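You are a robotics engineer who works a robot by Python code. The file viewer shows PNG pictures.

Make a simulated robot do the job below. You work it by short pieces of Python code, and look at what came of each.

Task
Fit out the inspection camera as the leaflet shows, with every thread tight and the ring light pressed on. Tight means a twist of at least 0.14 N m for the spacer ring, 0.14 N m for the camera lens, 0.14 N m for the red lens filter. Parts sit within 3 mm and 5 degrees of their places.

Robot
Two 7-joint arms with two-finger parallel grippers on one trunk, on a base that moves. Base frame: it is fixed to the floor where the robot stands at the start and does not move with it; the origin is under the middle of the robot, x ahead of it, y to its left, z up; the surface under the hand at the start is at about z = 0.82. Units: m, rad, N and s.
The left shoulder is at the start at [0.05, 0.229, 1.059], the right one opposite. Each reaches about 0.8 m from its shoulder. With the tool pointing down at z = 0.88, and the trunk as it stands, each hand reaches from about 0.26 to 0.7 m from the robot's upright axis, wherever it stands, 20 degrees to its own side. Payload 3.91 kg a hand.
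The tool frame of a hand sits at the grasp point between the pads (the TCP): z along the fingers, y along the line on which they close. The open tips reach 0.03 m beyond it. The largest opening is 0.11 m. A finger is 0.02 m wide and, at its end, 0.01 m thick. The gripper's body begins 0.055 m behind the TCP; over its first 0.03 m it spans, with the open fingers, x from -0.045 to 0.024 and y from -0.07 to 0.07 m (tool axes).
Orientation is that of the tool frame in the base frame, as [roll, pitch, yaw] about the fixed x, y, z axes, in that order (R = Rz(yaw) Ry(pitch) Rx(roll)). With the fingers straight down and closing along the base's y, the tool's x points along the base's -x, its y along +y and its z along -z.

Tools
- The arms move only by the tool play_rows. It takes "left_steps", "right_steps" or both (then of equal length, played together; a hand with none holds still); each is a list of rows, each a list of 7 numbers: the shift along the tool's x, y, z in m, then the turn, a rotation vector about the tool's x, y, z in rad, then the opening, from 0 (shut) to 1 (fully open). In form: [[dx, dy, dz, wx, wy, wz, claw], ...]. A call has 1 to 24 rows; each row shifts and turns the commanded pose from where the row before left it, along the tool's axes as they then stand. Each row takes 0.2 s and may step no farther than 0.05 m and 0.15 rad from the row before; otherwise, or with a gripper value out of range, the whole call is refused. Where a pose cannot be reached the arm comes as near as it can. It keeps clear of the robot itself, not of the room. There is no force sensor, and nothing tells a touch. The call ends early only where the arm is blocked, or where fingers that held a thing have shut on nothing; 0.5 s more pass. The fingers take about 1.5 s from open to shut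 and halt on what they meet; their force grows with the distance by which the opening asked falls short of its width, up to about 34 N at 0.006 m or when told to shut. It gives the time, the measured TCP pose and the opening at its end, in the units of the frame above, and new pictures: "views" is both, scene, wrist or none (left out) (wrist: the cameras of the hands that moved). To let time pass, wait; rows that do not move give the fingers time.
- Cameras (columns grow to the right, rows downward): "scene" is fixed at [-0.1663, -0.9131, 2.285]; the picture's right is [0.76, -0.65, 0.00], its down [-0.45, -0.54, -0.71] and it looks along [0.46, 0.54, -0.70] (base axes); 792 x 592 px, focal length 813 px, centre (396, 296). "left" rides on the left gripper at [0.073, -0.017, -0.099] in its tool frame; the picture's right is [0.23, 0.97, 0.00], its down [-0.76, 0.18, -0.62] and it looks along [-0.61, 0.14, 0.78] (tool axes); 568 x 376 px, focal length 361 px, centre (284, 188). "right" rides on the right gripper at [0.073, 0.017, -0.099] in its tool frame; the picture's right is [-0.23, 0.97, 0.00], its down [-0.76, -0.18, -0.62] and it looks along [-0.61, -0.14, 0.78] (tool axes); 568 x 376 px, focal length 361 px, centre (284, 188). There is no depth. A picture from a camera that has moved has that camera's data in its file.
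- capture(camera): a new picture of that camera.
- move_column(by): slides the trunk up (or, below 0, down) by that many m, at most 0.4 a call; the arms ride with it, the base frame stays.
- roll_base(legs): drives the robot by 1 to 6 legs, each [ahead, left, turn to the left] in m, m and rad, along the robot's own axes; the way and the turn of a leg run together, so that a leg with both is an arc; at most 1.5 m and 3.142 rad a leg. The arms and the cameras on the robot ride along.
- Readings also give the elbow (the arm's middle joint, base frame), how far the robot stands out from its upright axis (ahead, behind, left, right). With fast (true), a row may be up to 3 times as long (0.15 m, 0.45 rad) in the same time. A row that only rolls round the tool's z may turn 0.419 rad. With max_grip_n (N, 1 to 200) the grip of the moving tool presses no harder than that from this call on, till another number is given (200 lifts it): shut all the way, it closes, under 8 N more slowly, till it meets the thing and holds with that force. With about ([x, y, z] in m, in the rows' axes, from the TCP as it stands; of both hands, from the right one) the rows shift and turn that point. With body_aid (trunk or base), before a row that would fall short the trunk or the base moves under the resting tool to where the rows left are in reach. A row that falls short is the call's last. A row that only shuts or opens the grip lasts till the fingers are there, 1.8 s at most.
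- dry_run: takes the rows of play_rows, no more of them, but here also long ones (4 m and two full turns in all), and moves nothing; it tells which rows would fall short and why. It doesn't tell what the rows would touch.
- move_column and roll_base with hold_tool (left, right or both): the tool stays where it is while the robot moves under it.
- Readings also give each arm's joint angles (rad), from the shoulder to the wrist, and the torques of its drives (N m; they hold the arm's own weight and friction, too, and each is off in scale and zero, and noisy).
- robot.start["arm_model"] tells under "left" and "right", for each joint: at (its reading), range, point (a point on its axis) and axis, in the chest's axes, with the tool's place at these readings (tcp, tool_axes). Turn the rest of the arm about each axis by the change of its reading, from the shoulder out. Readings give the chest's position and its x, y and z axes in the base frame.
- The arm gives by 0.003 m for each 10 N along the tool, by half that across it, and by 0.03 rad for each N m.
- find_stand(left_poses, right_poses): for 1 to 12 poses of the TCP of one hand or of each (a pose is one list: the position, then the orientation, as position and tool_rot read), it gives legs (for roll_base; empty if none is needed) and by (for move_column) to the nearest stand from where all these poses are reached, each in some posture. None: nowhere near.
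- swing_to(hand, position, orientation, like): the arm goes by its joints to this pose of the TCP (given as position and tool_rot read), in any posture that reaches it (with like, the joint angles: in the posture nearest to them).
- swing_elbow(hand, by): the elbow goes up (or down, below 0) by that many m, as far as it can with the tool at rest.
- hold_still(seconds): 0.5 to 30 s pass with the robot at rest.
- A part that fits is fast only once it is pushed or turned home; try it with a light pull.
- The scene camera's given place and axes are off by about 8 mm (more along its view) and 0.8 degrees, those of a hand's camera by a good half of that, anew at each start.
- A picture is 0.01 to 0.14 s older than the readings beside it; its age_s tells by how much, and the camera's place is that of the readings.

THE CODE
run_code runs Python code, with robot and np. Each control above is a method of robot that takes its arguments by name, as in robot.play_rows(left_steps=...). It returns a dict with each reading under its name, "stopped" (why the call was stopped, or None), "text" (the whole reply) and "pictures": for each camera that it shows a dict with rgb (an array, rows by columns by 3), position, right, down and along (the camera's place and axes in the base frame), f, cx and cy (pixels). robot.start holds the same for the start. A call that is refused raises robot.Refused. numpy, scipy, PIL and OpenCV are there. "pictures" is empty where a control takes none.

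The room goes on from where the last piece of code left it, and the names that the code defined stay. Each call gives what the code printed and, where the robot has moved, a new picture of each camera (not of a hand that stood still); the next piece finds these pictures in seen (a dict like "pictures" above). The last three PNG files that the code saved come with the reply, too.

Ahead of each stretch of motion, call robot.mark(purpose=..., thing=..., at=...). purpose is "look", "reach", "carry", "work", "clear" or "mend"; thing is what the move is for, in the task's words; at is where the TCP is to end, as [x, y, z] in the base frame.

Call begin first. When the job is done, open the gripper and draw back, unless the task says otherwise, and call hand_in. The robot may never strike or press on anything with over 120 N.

Request:
begin()

```text
The code runs in /workdir/runs/start0.
time_s: 0.0
left_position: [0.3662, 0.1985, 1.0928]
left_tool_rot: [-3.142, 0.0, -3.139]
left_grip_width: 0.1099
left_joint angles: [1.946, 0.822, -1.269, 1.894, -1.107, 2.011, -1.922]
left_joint torques: [10.11, -1.04, 5.17, -1.6, 0.24, 0.2, 0.21]
left_elbow: [0.2558, 0.4429, 1.1471]
right_position: [0.3689, -0.1939, 1.1059]
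right_tool_rot: [3.14, 0.001, -3.141]
right_grip_width: 0.1101
right_joint angles: [1.998, 0.796, -1.304, 1.852, -1.082, 2.011, -1.934]
right_joint torques: [10.0, -1.51, 4.74, -2.98, -0.09, 0.14, -0.06]
right_elbow: [0.2571, -0.436, 1.1615]
trunk travel left (down, up): [-0.279, 0.224]
robot x, y, heading: [-0.0001, 0.0008, 0.005]
stands out: [0.414, 0.295, 0.51, 0.504]
chest position: [-0.0002, -0.0007, 1.0592]
chest axes: [[1.0, 0.0, 0.0], [0.0, 1.0, 0.0], [0.0, 0.0, 1.0]]
at 0 s; pictures: scene, right, left
```

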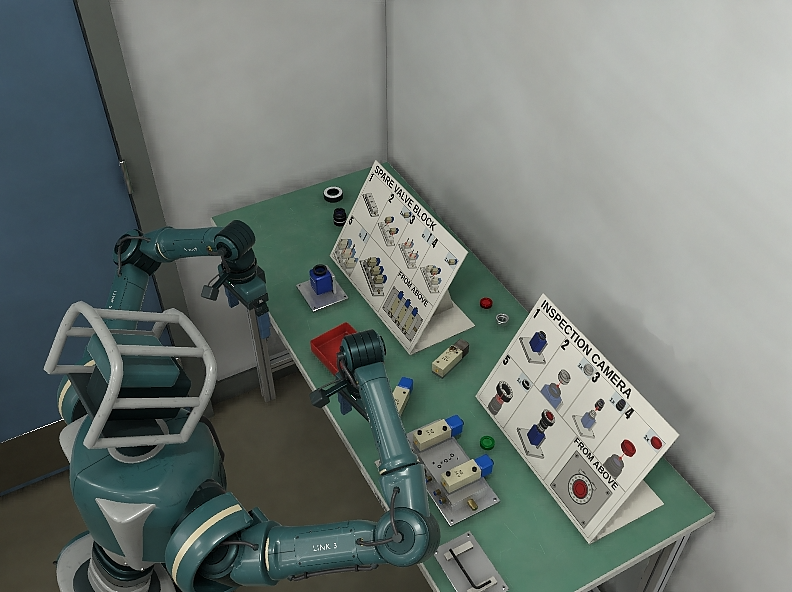

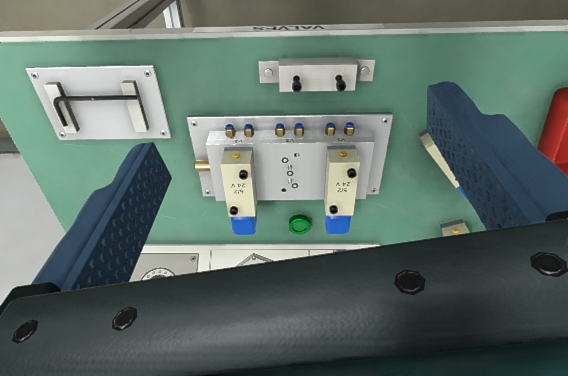

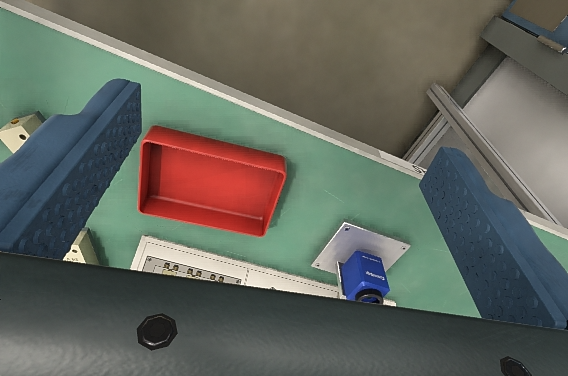

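```python
from PIL import Image
import json
S=robot.start
print(S.keys())
print(S['arm_model'])
P=S['pictures']
for k,v in P.items():
    print(k,{a:b for a,b in v.items() if a!='rgb'})
def crop(p,box,s,name):
    im=Image.fromarray(p['rgb'] if isinstance(p,dict) else p).crop(box)
    im=im.resize((im.width*s,im.height*s),Image.BICUBIC); im.save(name)
crop(P['scene'],(465,285,695,550),5,'a.png')
crop(P['scene'],(280,160,530,390),5,'b.png')
```

```text
dict_keys(['stopped', 'text', 'time_s', 'left_position', 'left_tool_rot', 'left_grip_width', 'left_joint angles', 'left_joint torques', 'left_elbow', 'right_position', 'right_tool_rot', 'right_grip_width', 'right_joint angles', 'right_joint torques', 'right_elbow', 'trunk travel left (down, up)', 'robot x, y, heading', 'stands out', 'chest position', 'chest axes', 'pictures', 'arm_model'])
{'left': {'at': [1.94534, 0.82135, -1.26973, 1.89351, -1.10654, 2.00992, -1.92248], 'range': [[-1.15192, 2.96706], [-0.40143, 2.56563], [-2.56563, 2.56563], [0.03491, 2.51327], [-2.86234, 2.86234], [-2.00713, 2.00713], [-3.00197, 3.00197]], 'point': [[0.05, 0.1646, 0.0], [0.05, 0.229, 0.0], [0.109, 0.2971, 0.0232], [0.2574, 0.4429, 0.0879], [0.3029, 0.3712, 0.1368], [0.3668, 0.198, 0.2236], [0.3667, 0.1979, 0.1686]], 'axis': [[0.0, -1.0, 0.0], [-0.3659, 0.0, 0.9307], [-0.6339, -0.7321, -0.2492], [0.5515, -0.202, -0.8093], [-0.3131, 0.8491, -0.4254], [0.9383, 0.3459, -0.0002], [0.0001, 0.0003, 1.0]], 'slides': [False, False, False, False, False, False, False], 'tcp': [0.3667, 0.1979, 0.0336], 'tool_axes': [[-1.0, -0.0015, 0.0001], [-0.0015, 1.0, -0.0003], [-0.0001, -0.0003, -1.0]]}, 'right': {'at': [1.99875, 0.79657, -1.30394, 1.85179, -1.0821, 2.00992, -1.93348], 'range': [[-1.15192, 2.96706], [-0.40143, 2.56563], [-2.56563, 2.56563], [0.03491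, 2.51327], [-2.86234, 2.86234], [-2.00713, 2.00713], [-3.00197, 3.00197]], 'point': [[0.05, -0.1646, 0.0], [0.05, -0.229, 0.0], [0.1092, -0.2955, 0.027], [0.2576, -0.4371, 0.1005], [0.3035, -0.3659, 0.1498], [0.369, -0.1932, 0.2365], [0.369, -0.1932, 0.1815]], 'axis': [[0.0, -1.0, 0.0], [0.4151, 0.0, -0.9098], [0.6362, -0.7149, 0.2902], [-0.5719, -0.1844, 0.7993], [0.3211, 0.8463, 0.425], [-0.935, 0.3547, 0.0001], [-0.0002, -0.0001, -1.0]], 'slides': [False, False, False, False, False, False, False], 'tcp': [0.369, -0.1933, 0.0465], 'tool_axes': [[-1.0, 0.0, 0.0002], [0.0, 1.0, -0.0001], [-0.0002, -0.0001, -1.0]]}}
scene {'position': array([-0.1663, -0.9131,  2.285 ]), 'right': array([ 0.7641, -0.6451,  0.    ]), 'down': array([-0.4541, -0.5379, -0.7102]), 'along': array([ 0.4582,  0.5427, -0.704 ]), 'f': 813.3, 'cx': 396.0, 'cy': 296.0, 'age_s': 0.099}
right {'position': array([ 0.2948, -0.1748,  1.2044]), 'right': array([0.2272, 0.9738, 0.0017]), 'down': array([ 0.7613, -0.1786,  0.6233]), 'along': array([ 0.6073, -0.1403, -0.782 ]), 'f': 360.9, 'cx': 284.0, 'cy': 188.0, 'age_s': 0.026}
left {'position': array([0.2938, 0.1809, 1.1918]), 'right': array([-0.2292,  0.9734,  0.0013]), 'down': array([0.7609, 0.1783, 0.6239]), 'along': array([ 0.607 ,  0.144 , -0.7816]), 'f': 360.9, 'cx': 284.0, 'cy': 188.0, 'age_s': 0.032}
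at 0 s; pictures: a.png, b.png
```

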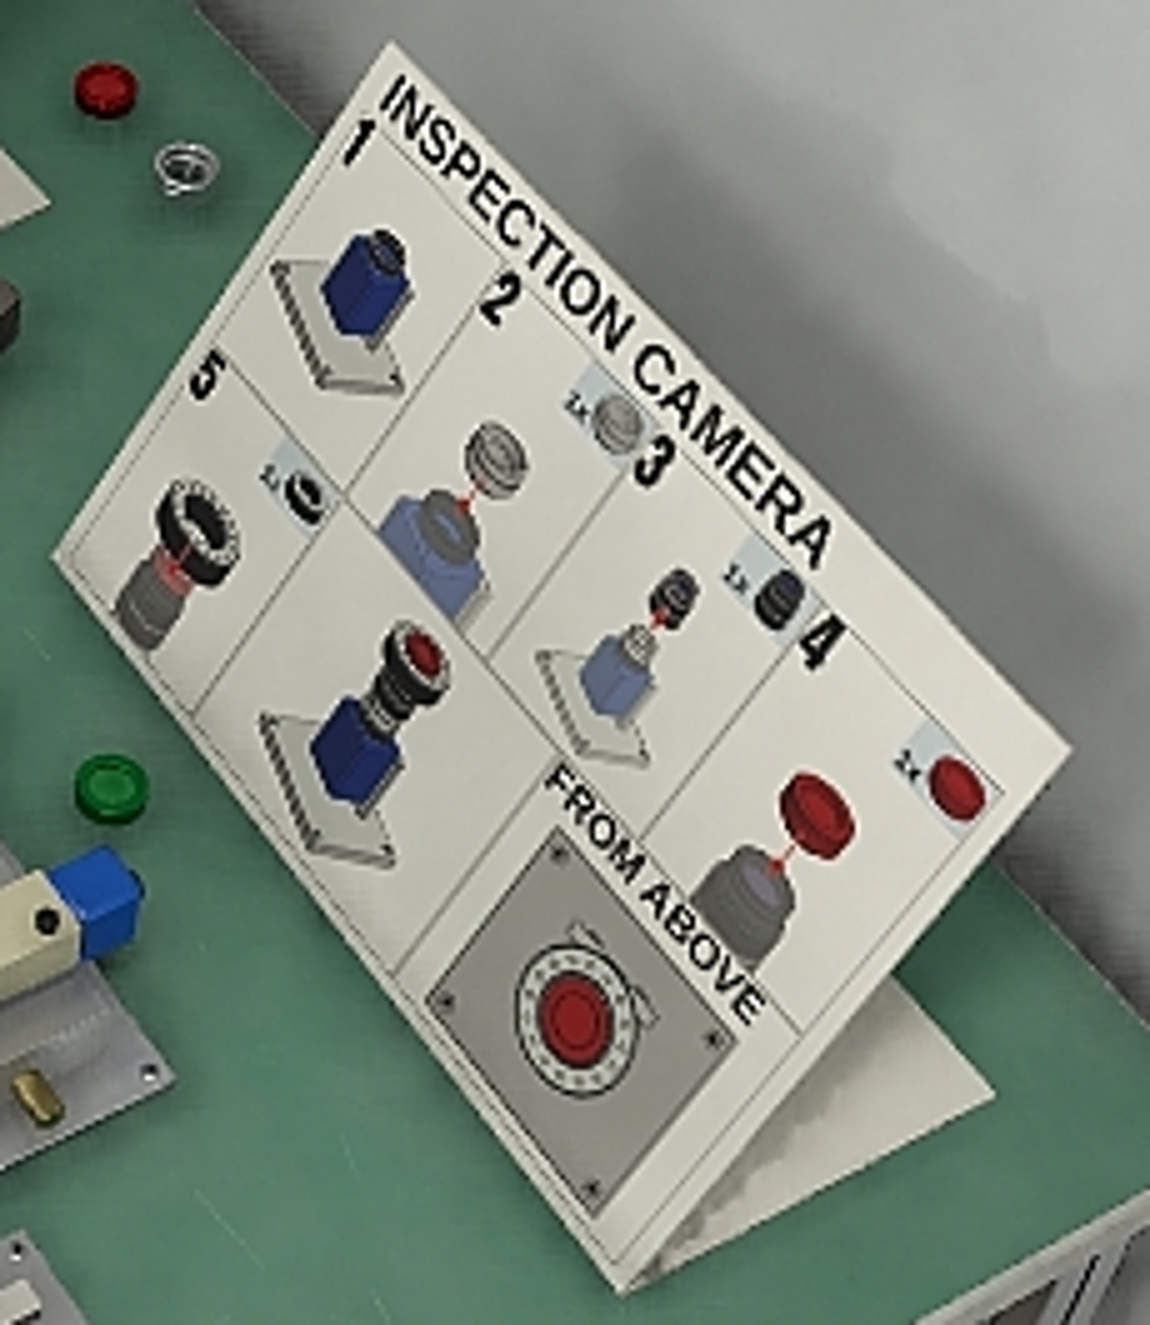

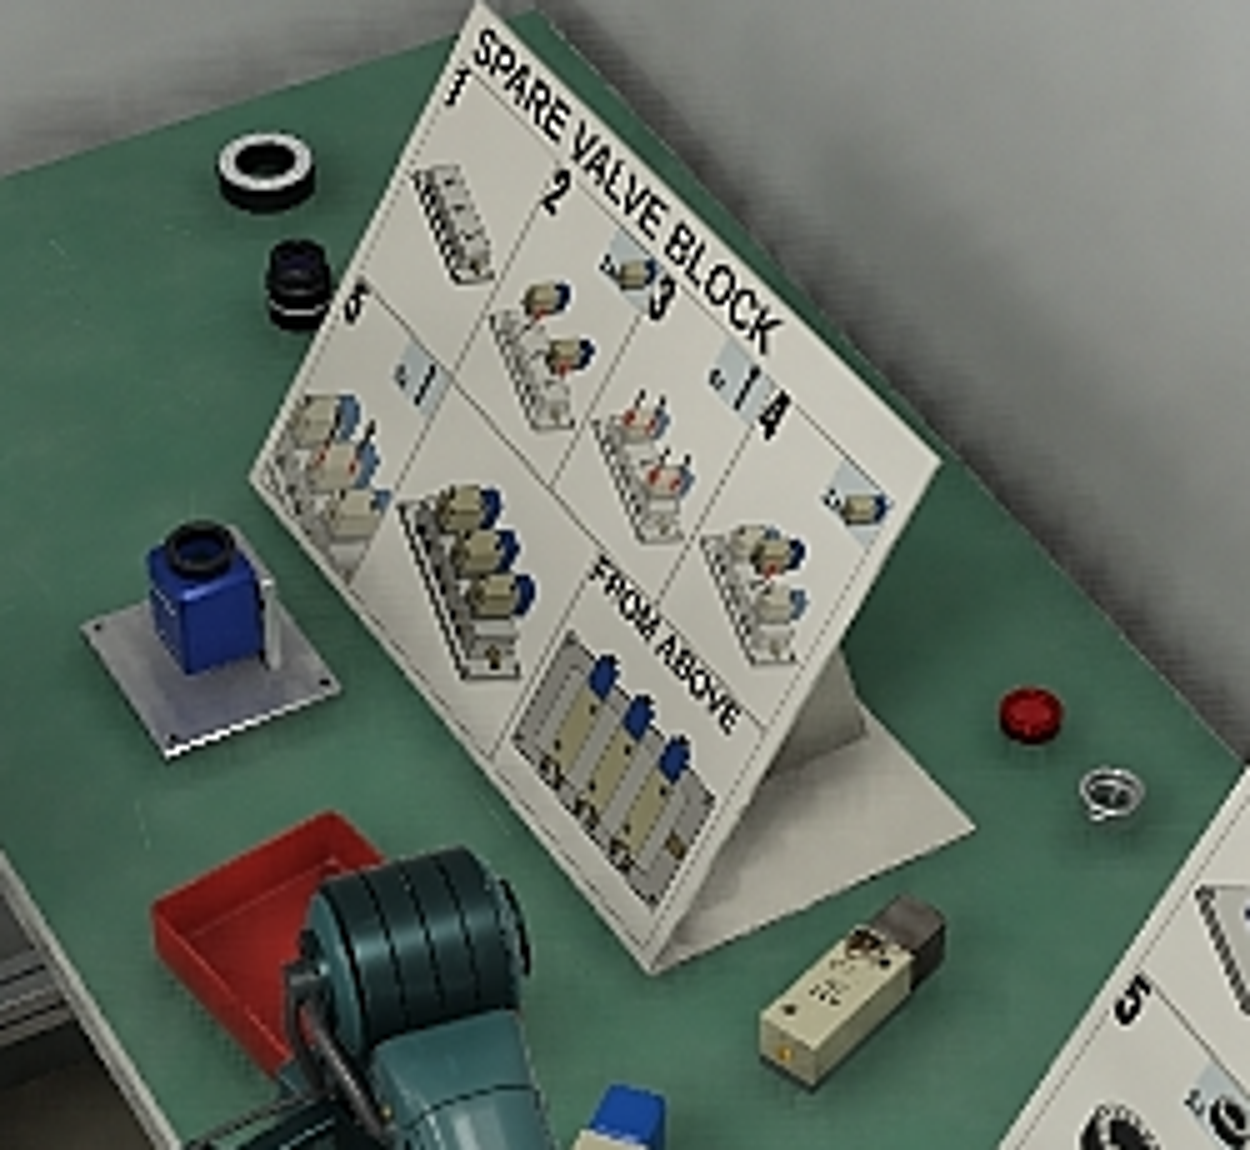

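```python
import cv2
from scipy.spatial.transform import Rotation as Rot
def ray(p,u,v):
    d=p['along']+p['right']*(u-p['cx'])/p['f']+p['down']*(v-p['cy'])/p['f']
    return np.array(p['position']),d/np.linalg.norm(d)
def onz(p,u,v,z):
    o,d=ray(p,u,v); return o+d*(z-o[2])/d[2]
def proj(p,X):
    q=np.array(X)-p['position']; z=q@p['along']
    return np.stack([p['cx']+p['f']*(q@p['right'])/z,p['cy']+p['f']*(q@p['down'])/z],-1)
np.set_printoptions(precision=4,suppress=True,linewidth=160)
sc=P['scene']
for n,(u,v,z) in dict(ring=(333,193,.835),lens=(339.5,219,.83),cam=(319.5,270,.90),plate1=(296,286,.825),plate2=(313.5,310,.825),plate3=(348,297,.825),red=(486,302,.83),spacer=(502,318,.83),green=(487,442,.83),
   vl_bl=(329.5,256,.82),vl_br=(410.5,354.5,.82),vl_back=(475,325.5,.82),il_bl=(475.5,396,.82),il_br=(589.5,544,.82),il_back=(664,504,.82),tab1=(212,218,.82),tab2=(387,162,.82),tab3=(714,513,.82),tabf=(380,480,.82)).items():
    print(n,onz(sc,u,v,z))
ims=[robot.capture(camera='scene') for i in range(6)]
print(ims[0].keys())
av=np.mean([i['pictures']['scene']['rgb'].astype(float) for i in ims],0).astype(np.uint8)
src=np.float32([[465+391/5,285+40/5],[465+1072/5,285+748/5],[465+622/5,285+1294/5],[465+52/5,285+556/5]])-0.5
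H=cv2.getPerspectiveTransform(src,np.float32([[0,0],[1400,0],[1400,1000],[0,1000]]))
Image.fromarray(cv2.warpPerspective(av,H,(1400,1000),flags=cv2.INTER_CUBIC)).save('a.png')
crop(av,(290,175,370,320),10,'b.png')
crop(av,(465,285,525,335),16,'c.png')
```

```text
ring [0.9117 0.6473 0.835 ]
lens [0.8576 0.5457 0.83  ]
cam [0.6486 0.3485 0.9   ]
plate1 [0.6103 0.407  0.825 ]
plate2 [0.5938 0.3077 0.825 ]
plate3 [0.6882 0.2885 0.825 ]
red [0.9403 0.0457 0.83  ]
spacer [ 0.9312 -0.0197  0.83  ]
green [ 0.6424 -0.2587  0.83  ]
vl_bl [0.7491 0.4486 0.82  ]
vl_br [0.6857 0.0425 0.82  ]
vl_back [0.8695 0.0114 0.82  ]
il_bl [ 0.7169 -0.1476  0.82  ]
il_br [ 0.6318 -0.5547  0.82  ]
il_back [ 0.816  -0.5946  0.82  ]
tab1 [0.5914 0.7923 0.82  ]
tab2 [1.1429 0.6804 0.82  ]
tab3 [ 0.8762 -0.6722  0.82  ]
tabf [ 0.4105 -0.1783  0.82  ]
dict_keys(['stopped', 'text', 'taken', 'pictures'])
at 0 s; pictures: a.png, b.png, c.png
```

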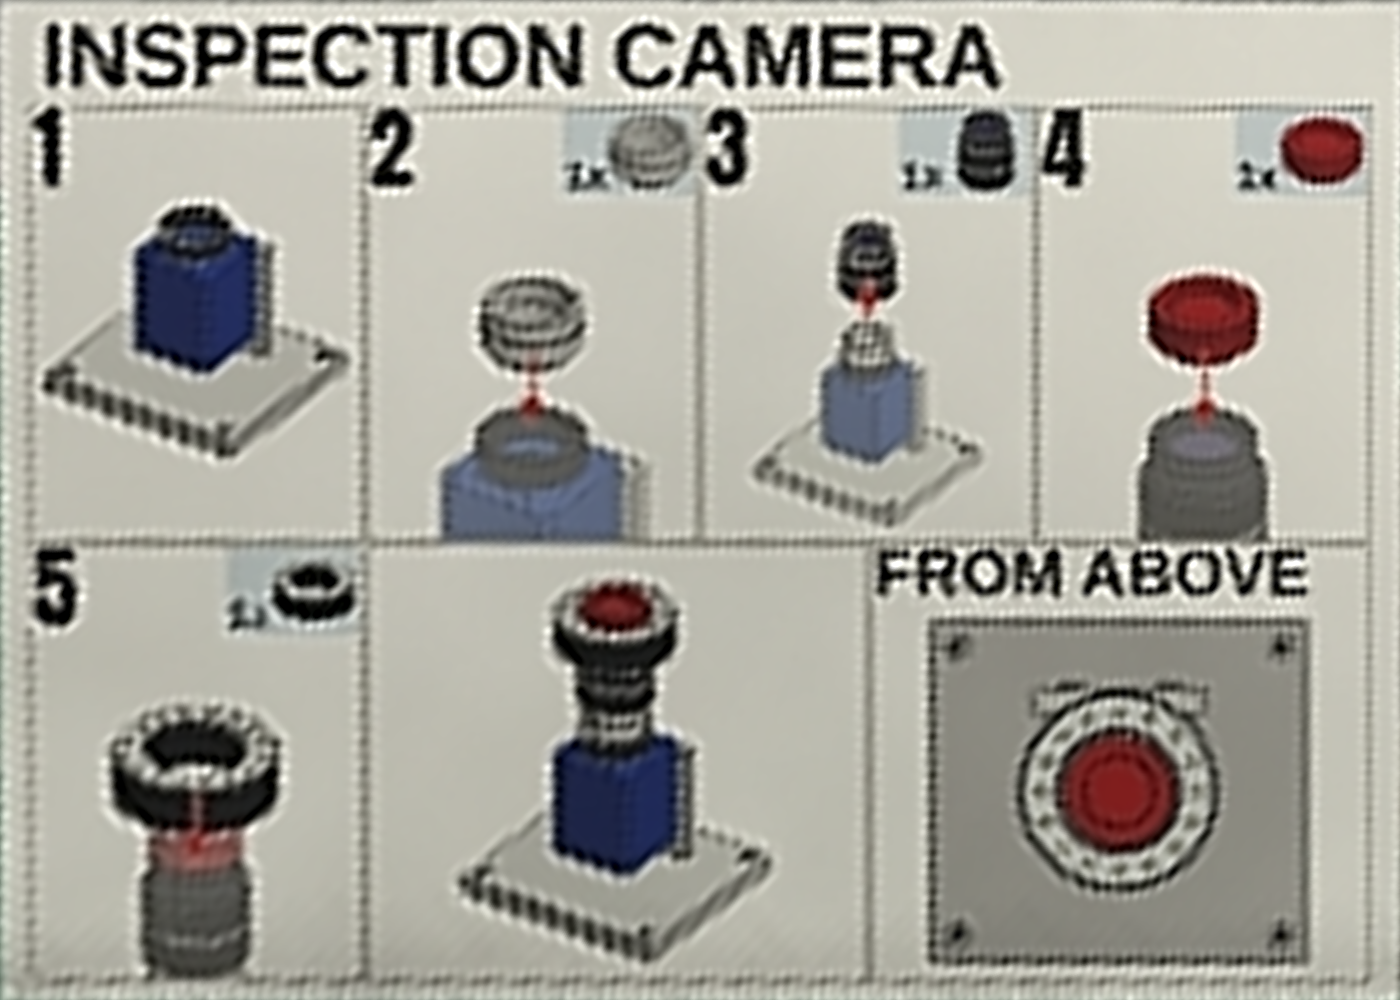

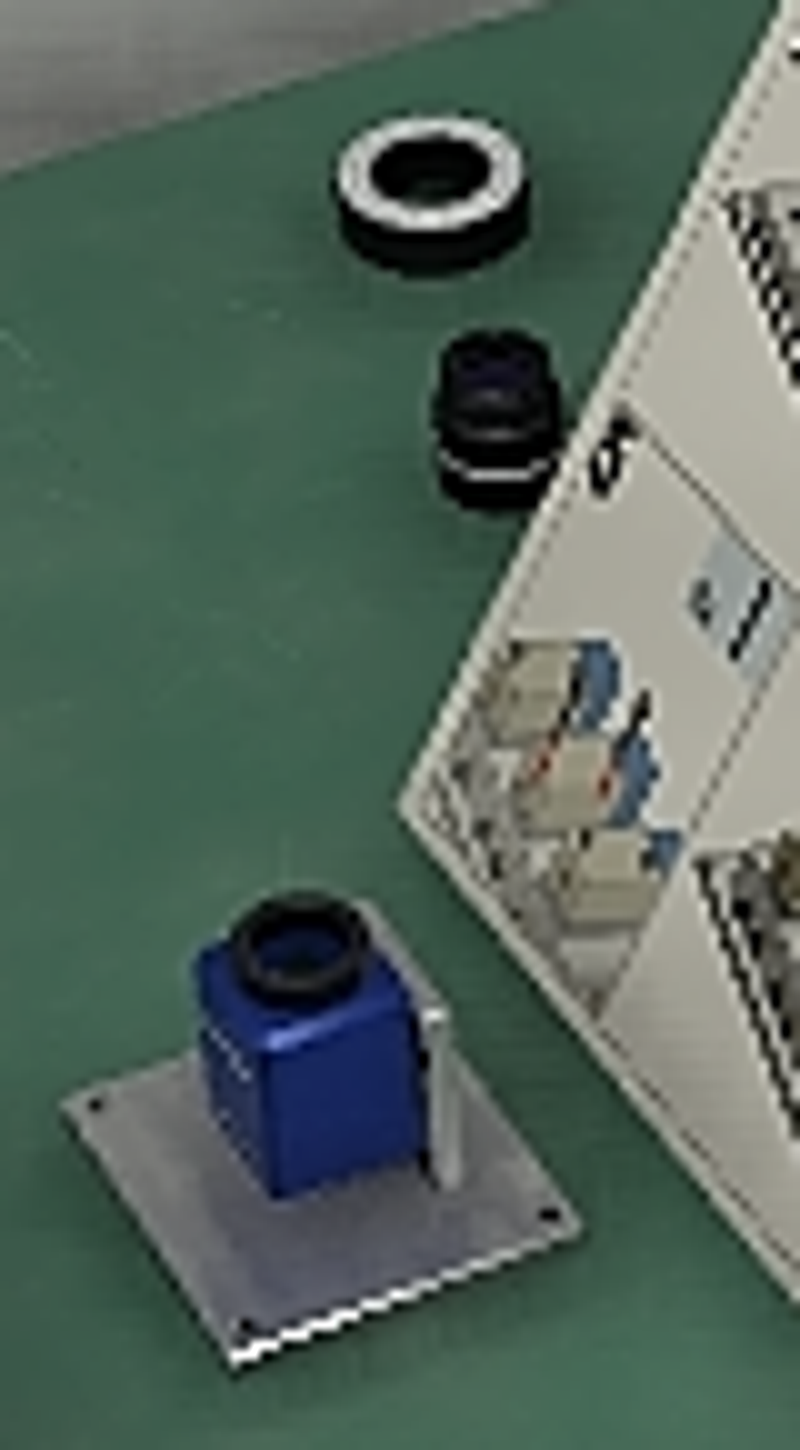

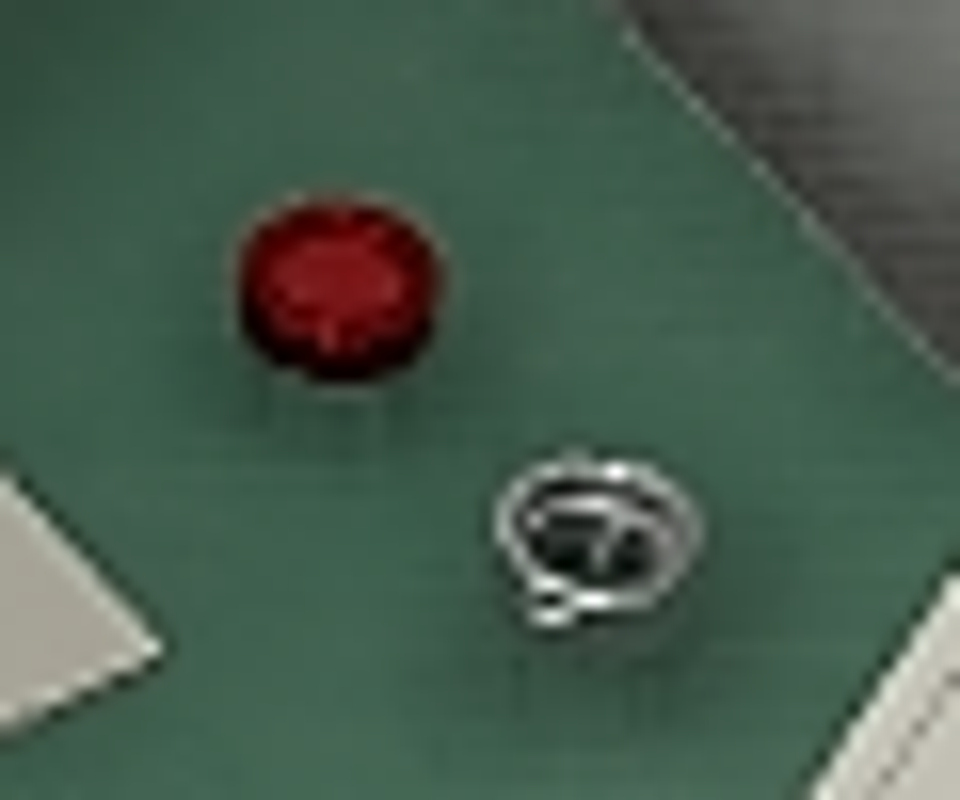

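```python
def onplane(p,u,v,P0,n):
    o,d=ray(p,u,v); return o+d*((P0-o)@n)/(d@n)
vbl=onz(sc,329.5,256,.82); vbr=onz(sc,410.5,354.5,.82)
e=(vbl-vbr)/np.linalg.norm(vbl-vbr)
vtr=onplane(sc,468,252,vbr,e); vtl=onplane(sc,375.5,160,vbl,e)
ibl=onz(sc,475.5,396,.82); ibr=onz(sc,589.5,544,.82)
e2=(ibl-ibr)/np.linalg.norm(ibl-ibr)
itl=onplane(sc,543,293,ibl,e2); itr=onplane(sc,679.4,434.6,ibr,e2)
print(vtr,vtl,itl,itr)
D=[np.pi,0,np.pi]
def fs(**k):
    try:
        r=robot.find_stand(**k); print(list(k), r['text'] if r else r)
    except Exception as ex: print('ERR',ex)
sp=[0.931,-0.02,0.855];rd=[0.94,0.046,0.855];cm=[0.645,0.348,0.95];ln=[0.858,0.546,0.87];rg=[0.912,0.647,0.855]
fs(right_poses=[sp+D]); fs(left_poses=[sp+D]); fs(right_poses=[sp+D,rd+D,cm+D]); fs(left_poses=[ln+D,rg+D,cm+D])
fs(right_poses=[sp+D,rd+D,cm+D],left_poses=[ln+D,rg+D,cm+D])
fs(right_poses=[sp+D,rd+D,cm+D,ln+D,rg+D])
fs(left_poses=[sp+D,rd+D,cm+D,ln+D,rg+D])
crop(av,(0,200,470,592),3,'a.png')
crop(P['left'],(0,0,568,376),2,'b.png')
crop(P['right'],(0,0,568,376),2,'c.png')
```

```text
[0.8313 0.0198 1.0787] [0.896  0.4257 1.0775] [ 0.861  -0.1777  1.0801] [ 0.7738 -0.5844  1.0863]
['right_poses'] legs: [[0.225, 0.0, 0.0], [0.0, 0.0, 1.047]]
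by: 0.0
['left_poses'] legs: [[0.225, 0.0, 0.0], [0.0, 0.0, -1.047]]
by: 0.0
['right_poses'] legs: [[0.225, 0.075, 0.0], [0.0, 0.0, 1.047]]
by: 0.0
['left_poses'] legs: [[0.375, 0.45, 0.0]]
by: 0.0
['right_poses', 'left_poses'] legs: [[0.375, 0.45, 0.0]]
by: 0.0
['right_poses'] legs: [[0.3, 0.225, 0.0], [0.0, 0.0, 1.571]]
by: -0.2
['left_poses'] legs: [[0.3, 0.3, 0.0], [0.0, 0.0, -1.571]]
by: -0.1
at 0 s; pictures: scene, a.png, b.png, c.png
```

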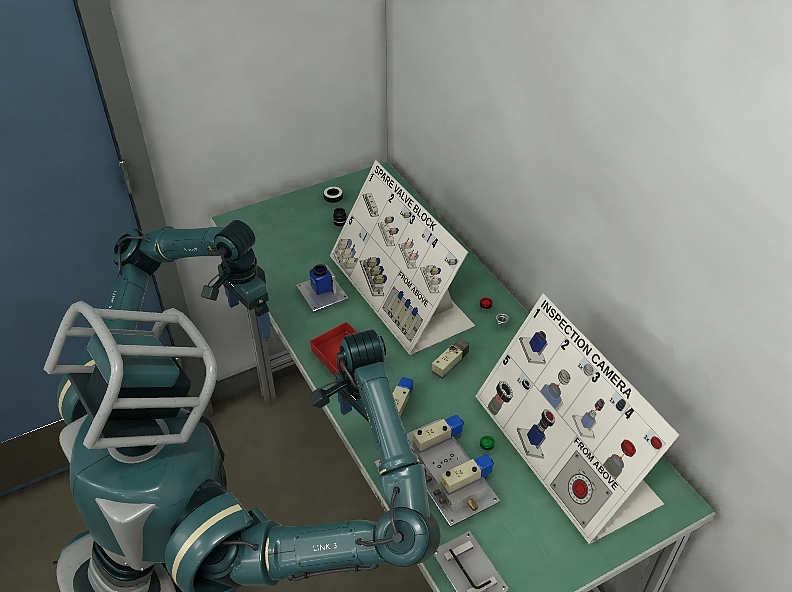

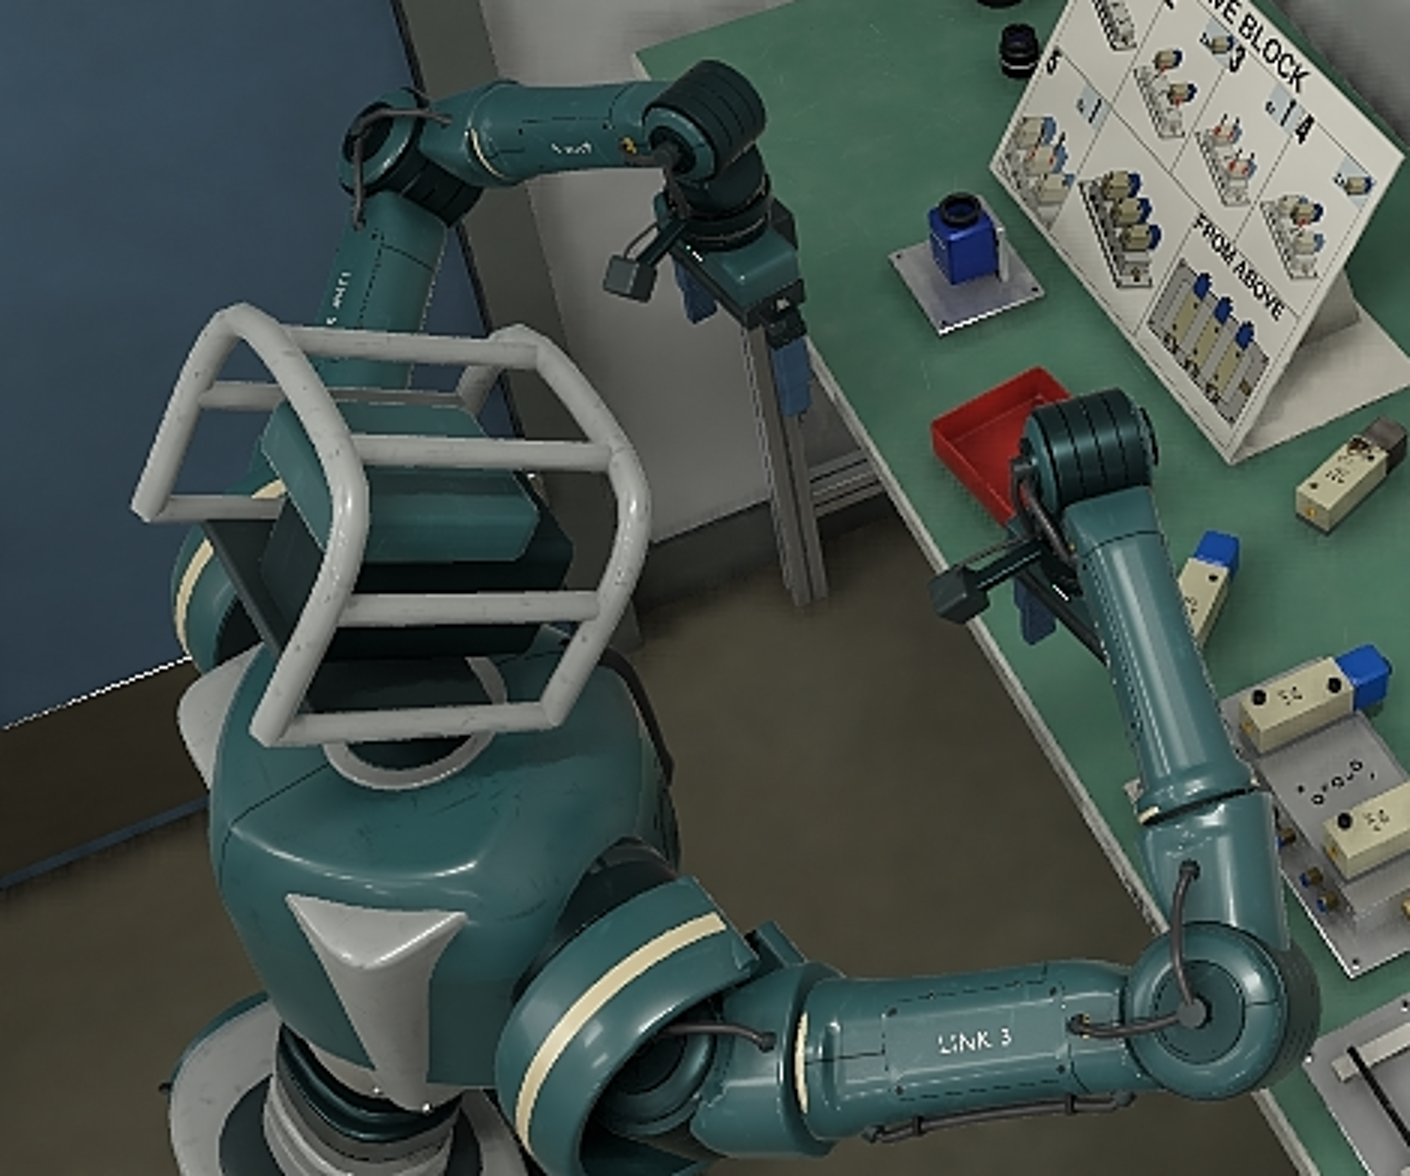

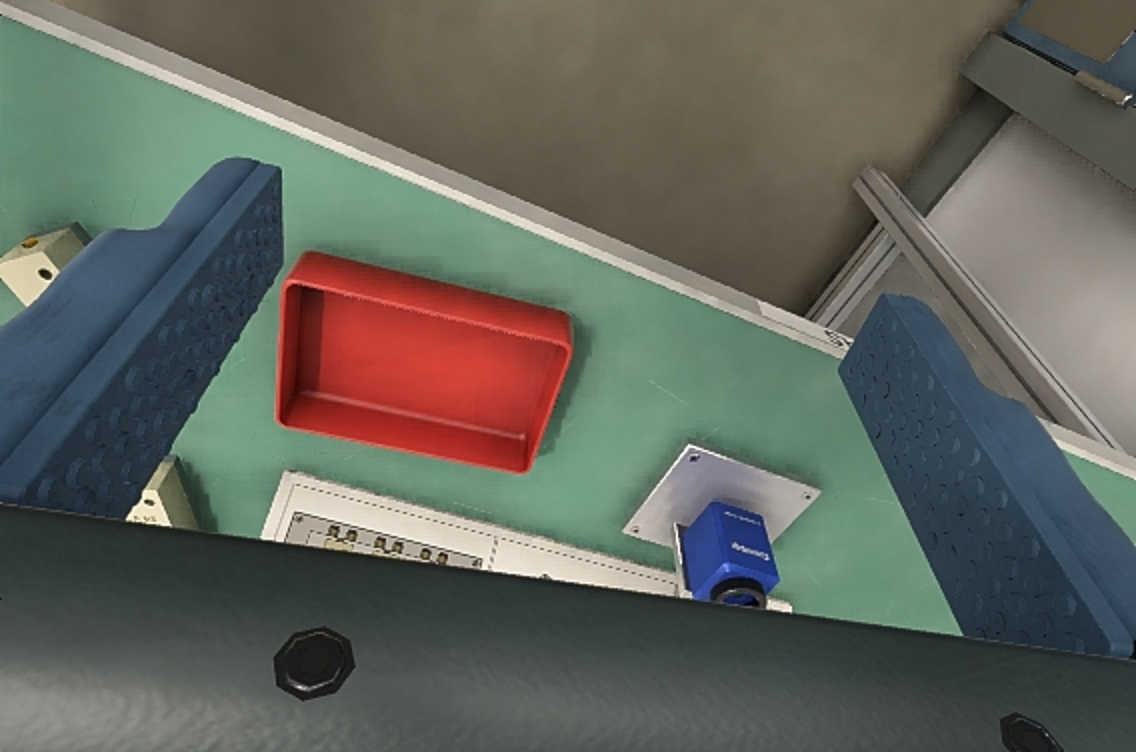

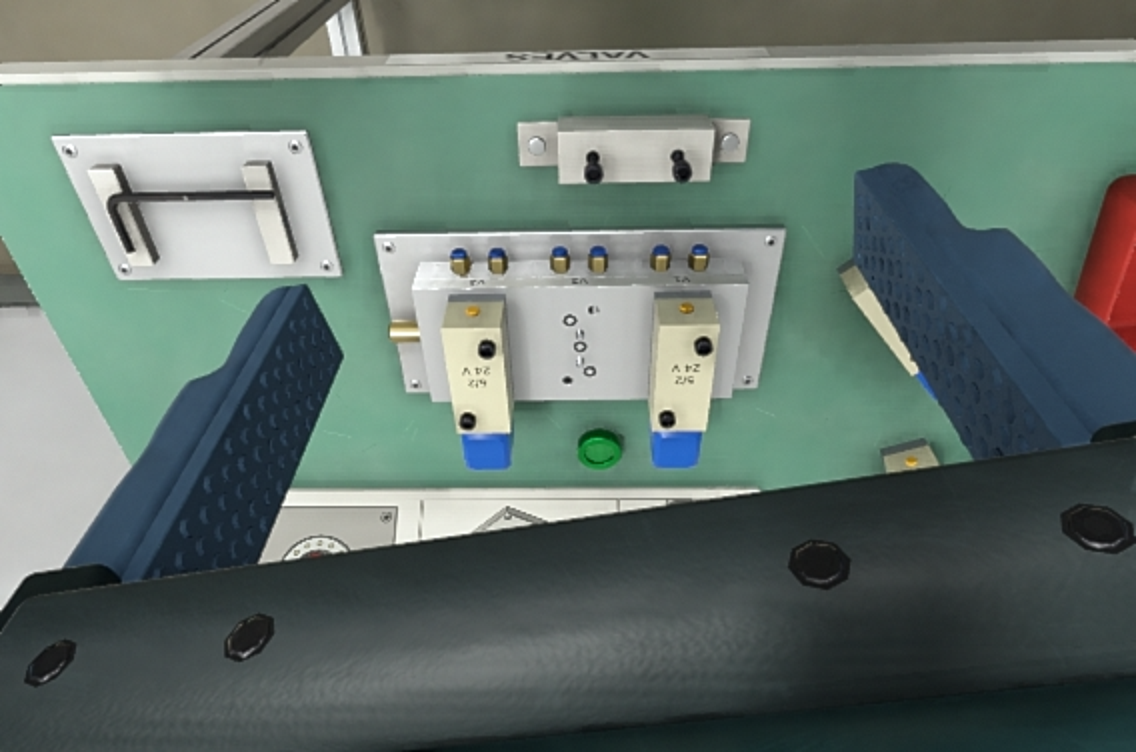

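```python
from scipy.optimize import least_squares
AM=S['arm_model']
for uv in [(213,403),(297,377),(0,497),(70,470),(268,402)]: print(uv,onz(sc,*uv,0))
def fk(h,q):
    m=AM[h]; R=np.eye(3); t=np.zeros(3); pts=[]; axs=[]
    for i in range(7):
        p=np.array(m['point'][i]); a=np.array(m['axis'][i]); a=a/np.linalg.norm(a)
        pts.append(R@p+t); axs.append(R@a)
        th=q[i]-m['at'][i]; K=np.array([[0,-a[2],a[1]],[a[2],0,-a[0]],[-a[1],a[0],0]])
        Ri=np.eye(3)+np.sin(th)*K+(1-np.cos(th))*K@K
        t=R@(p-Ri@p)+t; R=R@Ri
    return R@np.array(m['tcp'])+t, R@np.array(m['tool_axes']).T, np.array(pts), np.array(axs)
def Rz(a): return Rot.from_euler('z',a).as_matrix()
def down(yaw): return Rz(yaw)@np.diag([-1.,1,-1])   # yaw=0: start orientation
def quad(a,b,c,d,n=30):
    s=np.linspace(0,1,n); return np.array([(a*(1-u)+b*u)*(1-v)+(d*(1-u)+c*u)*v for u in s for v in s])
OBS=np.vstack([quad(vbl,vbr,vtr,vtl),quad(ibl,ibr,itr,itl)])
def segd(a,b,X=OBS):
    ab=b-a; s=np.clip((X-a)@ab/(ab@ab),0,1); return np.linalg.norm(X-a-s[:,None]*ab,axis=1).min()
def ik(h,stand,zc,pos,R,q0=None,ez=None,w=0.002):
    m=AM[h]; lo,hi=np.array(m['range']).T; q0=np.clip(np.array(m['at'] if q0 is None else q0),lo+1e-3,hi-1e-3)
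    B=Rz(stand[2]); c=np.array([stand[0],stand[1],zc])
    def f(q):
        p,Rt,pts,_=fk(h,q)
        r=[B@p+c-pos,0.3*((B@Rt)[:,2]-np.array([0,0,-1.])) if R is None else 0.3*Rot.from_matrix(R.T@B@Rt).as_rotvec(),w*(q-q0)]
        if ez is not None: r.append([0.05*(pts[3][2]+zc-ez)])
        return np.concatenate(r)
    s=least_squares(f,q0,bounds=(lo,hi),max_nfev=60); p,Rt,pts,_=fk(h,s.x); W=pts@B.T+c
    return s.x,np.linalg.norm(s.fun[:6]),W
for st in [(0.225,0.075,1.047),(0.25,0.03,0.8),(0.25,0.03,1.047),(0.25,0.0,1.047),(0.25,0.03,1.25)]:
  for zc in [1.2,1.27]:
    print('stand',st,zc)
    for n,p in dict(sp=sp,rd=rd,cm=cm).items():
        q,er,W=ik('right',st,zc,np.array(p),None)
        print('  ',n,q.round(2),'err %.4f'%er,'elbow',W[3].round(3),'clr %.3f'%segd(W[3],W[5]))
```

```text
(213, 403) [0.4828 0.8551 0.    ]
(297, 377) [0.7774 0.7611 0.    ]
(0, 497) [-0.234   0.9675  0.    ]
(70, 470) [-0.0201  0.9188  0.    ]
(268, 402) [0.6333 0.7338 0.    ]
stand (0.225, 0.075, 1.047) 1.2
   sp [ 1.43  1.66 -1.98  1.31 -1.4   1.04 -1.93] err 0.0000 elbow [ 0.711 -0.162  1.193] clr 0.087
   rd [ 1.36  1.51 -1.88  1.26 -1.41  1.07 -1.93] err 0.0000 elbow [ 0.733 -0.12   1.186] clr 0.051
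   cm [ 1.48  0.9  -1.64  1.84 -1.67  1.45 -1.93] err 0.0000 elbow [0.751 0.07  1.179] clr 0.133
stand (0.225, 0.075, 1.047) 1.27
   sp [ 1.16  1.5  -2.    1.15 -1.18  0.81 -1.93] err 0.0000 elbow [ 0.732 -0.121  1.246] clr 0.084
   rd [ 1.13  1.37 -1.87  1.09 -1.26  0.89 -1.93] err 0.0000 elbow [ 0.743 -0.086  1.23 ] clr 0.054
   cm [ 1.36  0.86 -1.71  1.77 -1.77  1.31 -1.93] err 0.0000 elbow [0.746 0.077 1.221] clr 0.170
stand (0.25, 0.03, 0.8) 1.2
   sp [ 1.32  1.24 -1.75  1.29 -1.53  1.15 -1.93] err 0.0000 elbow [ 0.734 -0.212  1.167] clr 0.072
   rd [ 1.31  1.06 -1.7   1.15 -1.54  1.2  -1.93] err 0.0000 elbow [ 0.749 -0.159  1.154] clr 0.062
   cm [ 1.5   0.35 -1.66  1.43 -1.62  1.45 -1.93] err 0.0000 elbow [0.719 0.059 1.177] clr 0.153
stand (0.25, 0.03, 0.8) 1.27
   sp [ 1.16  1.13 -1.75  1.13 -1.49  1.   -1.93] err 0.0000 elbow [ 0.739 -0.186  1.206] clr 0.091
   rd [ 1.16  0.95 -1.7   0.97 -1.51  1.06 -1.93] err 0.0000 elbow [ 0.747 -0.133  1.19 ] clr 0.057
   cm [ 1.38  0.32 -1.71  1.36 -1.71  1.34 -1.93] err 0.0000 elbow [0.711 0.063 1.211] clr 0.183
stand (0.25, 0.03, 1.047) 1.2
   sp [ 1.42  1.64 -1.95  1.45 -1.49  1.05 -1.93] err 0.0000 elbow [ 0.741 -0.199  1.193] clr 0.082
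   rd [ 1.36  1.47 -1.85  1.36 -1.48  1.08 -1.93] err 0.0000 elbow [ 0.763 -0.153  1.184] clr 0.065
   cm [ 1.48  0.73 -1.64  1.71 -1.65  1.45 -1.93] err 0.0000 elbow [0.761 0.073 1.177] clr 0.126
stand (0.25, 0.03, 1.047) 1.27
   sp [ 1.2   1.49 -1.98  1.3  -1.35  0.82 -1.93] err 0.0000 elbow [ 0.759 -0.162  1.247] clr 0.094
   rd [ 1.16  1.34 -1.85  1.2  -1.39  0.9  -1.93] err 0.0000 elbow [ 0.771 -0.121  1.229] clr 0.066
   cm [ 1.37  0.7  -1.7   1.64 -1.75  1.33 -1.93] err 0.0000 elbow [0.755 0.079 1.216] clr 0.162
stand (0.25, 0.0, 1.047) 1.2
   sp [ 1.39  1.57 -1.91  1.43 -1.49  1.06 -1.93] err 0.0000 elbow [ 0.75  -0.211  1.19 ] clr 0.075
   rd [ 1.34  1.4  -1.81  1.33 -1.49  1.1  -1.93] err 0.0000 elbow [ 0.77  -0.162  1.179] clr 0.068
   cm [ 1.49  0.64 -1.64  1.58 -1.64  1.45 -1.93] err 0.0000 elbow [0.75  0.069 1.177] clr 0.133
stand (0.25, 0.0, 1.047) 1.27
   sp [ 1.18  1.43 -1.93  1.28 -1.38  0.85 -1.93] err 0.0000 elbow [ 0.764 -0.176  1.24 ] clr 0.097
   rd [ 1.15  1.28 -1.81  1.17 -1.41  0.93 -1.93] err 0.0000 elbow [ 0.774 -0.132  1.221] clr 0.067
   cm [ 1.37  0.61 -1.69  1.51 -1.72  1.33 -1.93] err 0.0000 elbow [0.743 0.074 1.215] clr 0.167
stand (0.25, 0.03, 1.25) 1.2
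   sp [ 1.61  1.98 -2.1   1.49 -1.55  1.08 -1.93] err 0.0000 elbow [ 0.726 -0.188  1.186] clr 0.088
   rd [ 1.51  1.79 -2.04  1.44 -1.48  1.04 -1.93] err 0.0000 elbow [ 0.757 -0.14   1.194] clr 0.062
   cm [ 1.48  1.05 -1.66  1.92 -1.67  1.43 -1.93] err 0.0000 elbow [0.783 0.084 1.183] clr 0.120
stand (0.25, 0.03, 1.25) 1.27
   sp [ 1.43  1.77 -2.3   1.35 -1.27  0.74 -1.93] err 0.0000 elbow [ 0.76  -0.136  1.263] clr 0.091
   rd [ 1.26  1.61 -2.12  1.29 -1.25  0.76 -1.93] err 0.0000 elbow [ 0.778 -0.091  1.258] clr 0.069
   cm [ 1.35  1.01 -1.72  1.84 -1.78  1.29 -1.93] err 0.0000 elbow [0.778 0.093 1.228] clr 0.163
at 0 s; pictures: none, as the robot has not moved
```

```python
L0,R0=P['left'],P['right']
pairs=[('green',(487.2,442),R0,(299.5,225),.833),
('vplate_br',(499.8,500.8),R0,(203,196.5),.826),
('cplate_fr',(313.2,310),L0,(345,222),.826),
('cplate_fl',(296,285.2),L0,(410,246),.826),
('cplate_br',(348,297),L0,(311,265.5),.826),
('vl_br',(410.3,354.5),L0,(142,235),.82),
('il_bl',(475.3,396),R0,(379,244),.82)]
for n,a,p,b,z in pairs:
    A=onz(sc,*a,z);B=onz(p,*b,z); print(n,A,B,(B-A).round(4))
print('edge L',onz(L0,0,7,.82),onz(L0,415,178,.82),onz(L0,567,238,.82))
print('edge R',onz(R0,0,42,.82),onz(R0,567,30,.82))
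print('skirt R',onz(R0,10,153,0.08),onz(R0,10,139,0.0))
nn=np.array([0.982,-0.189,0]);tt=np.array([0.189,0.982,0])
for v in (20,140): 
    X=onplane(sc,387,v,tt*0.94,tt); print(X,X@nn)
crop(av,(380,390,730,592),4,'a.png')
crop(av,(190,200,400,450),5,'b.png')
```

```text
green [ 0.6411 -0.2603  0.833 ] [ 0.6543 -0.2352  0.833 ] [0.0132 0.0251 0.    ]
vplate_br [ 0.5631 -0.3761  0.826 ] [ 0.5778 -0.3538  0.826 ] [0.0147 0.0224 0.    ]
cplate_fr [0.5927 0.3073 0.826 ] [0.6178 0.3456 0.826 ] [ 0.0251  0.0382 -0.    ]
cplate_fl [0.6115 0.4085 0.826 ] [0.6426 0.4562 0.826 ] [0.0311 0.0477 0.    ]
cplate_br [0.6876 0.2877 0.826 ] [0.7193 0.325  0.826 ] [ 0.0317  0.0374 -0.    ]
vl_br [0.6854 0.0428 0.82  ] [0.7162 0.0664 0.82  ] [0.0308 0.0237 0.    ]
il_bl [ 0.7165 -0.1473  0.82  ] [ 0.7356 -0.1252  0.82  ] [0.019 0.022 0.   ]
edge L [ 0.4315 -0.0605  0.82  ] [0.5279 0.4102 0.82  ] [0.5791 0.6801 0.82  ]
edge R [ 0.3395 -0.4845  0.82  ] [0.4598 0.0812 0.82  ]
skirt R [ 0.7759 -1.3239  0.08  ] [ 0.7547 -1.3618  0.    ]
[1.1874 0.7287 1.2471] 1.0282931936973643
[1.184  0.7294 0.8569] 1.024835271151901
at 0 s; pictures: a.png, b.png
```

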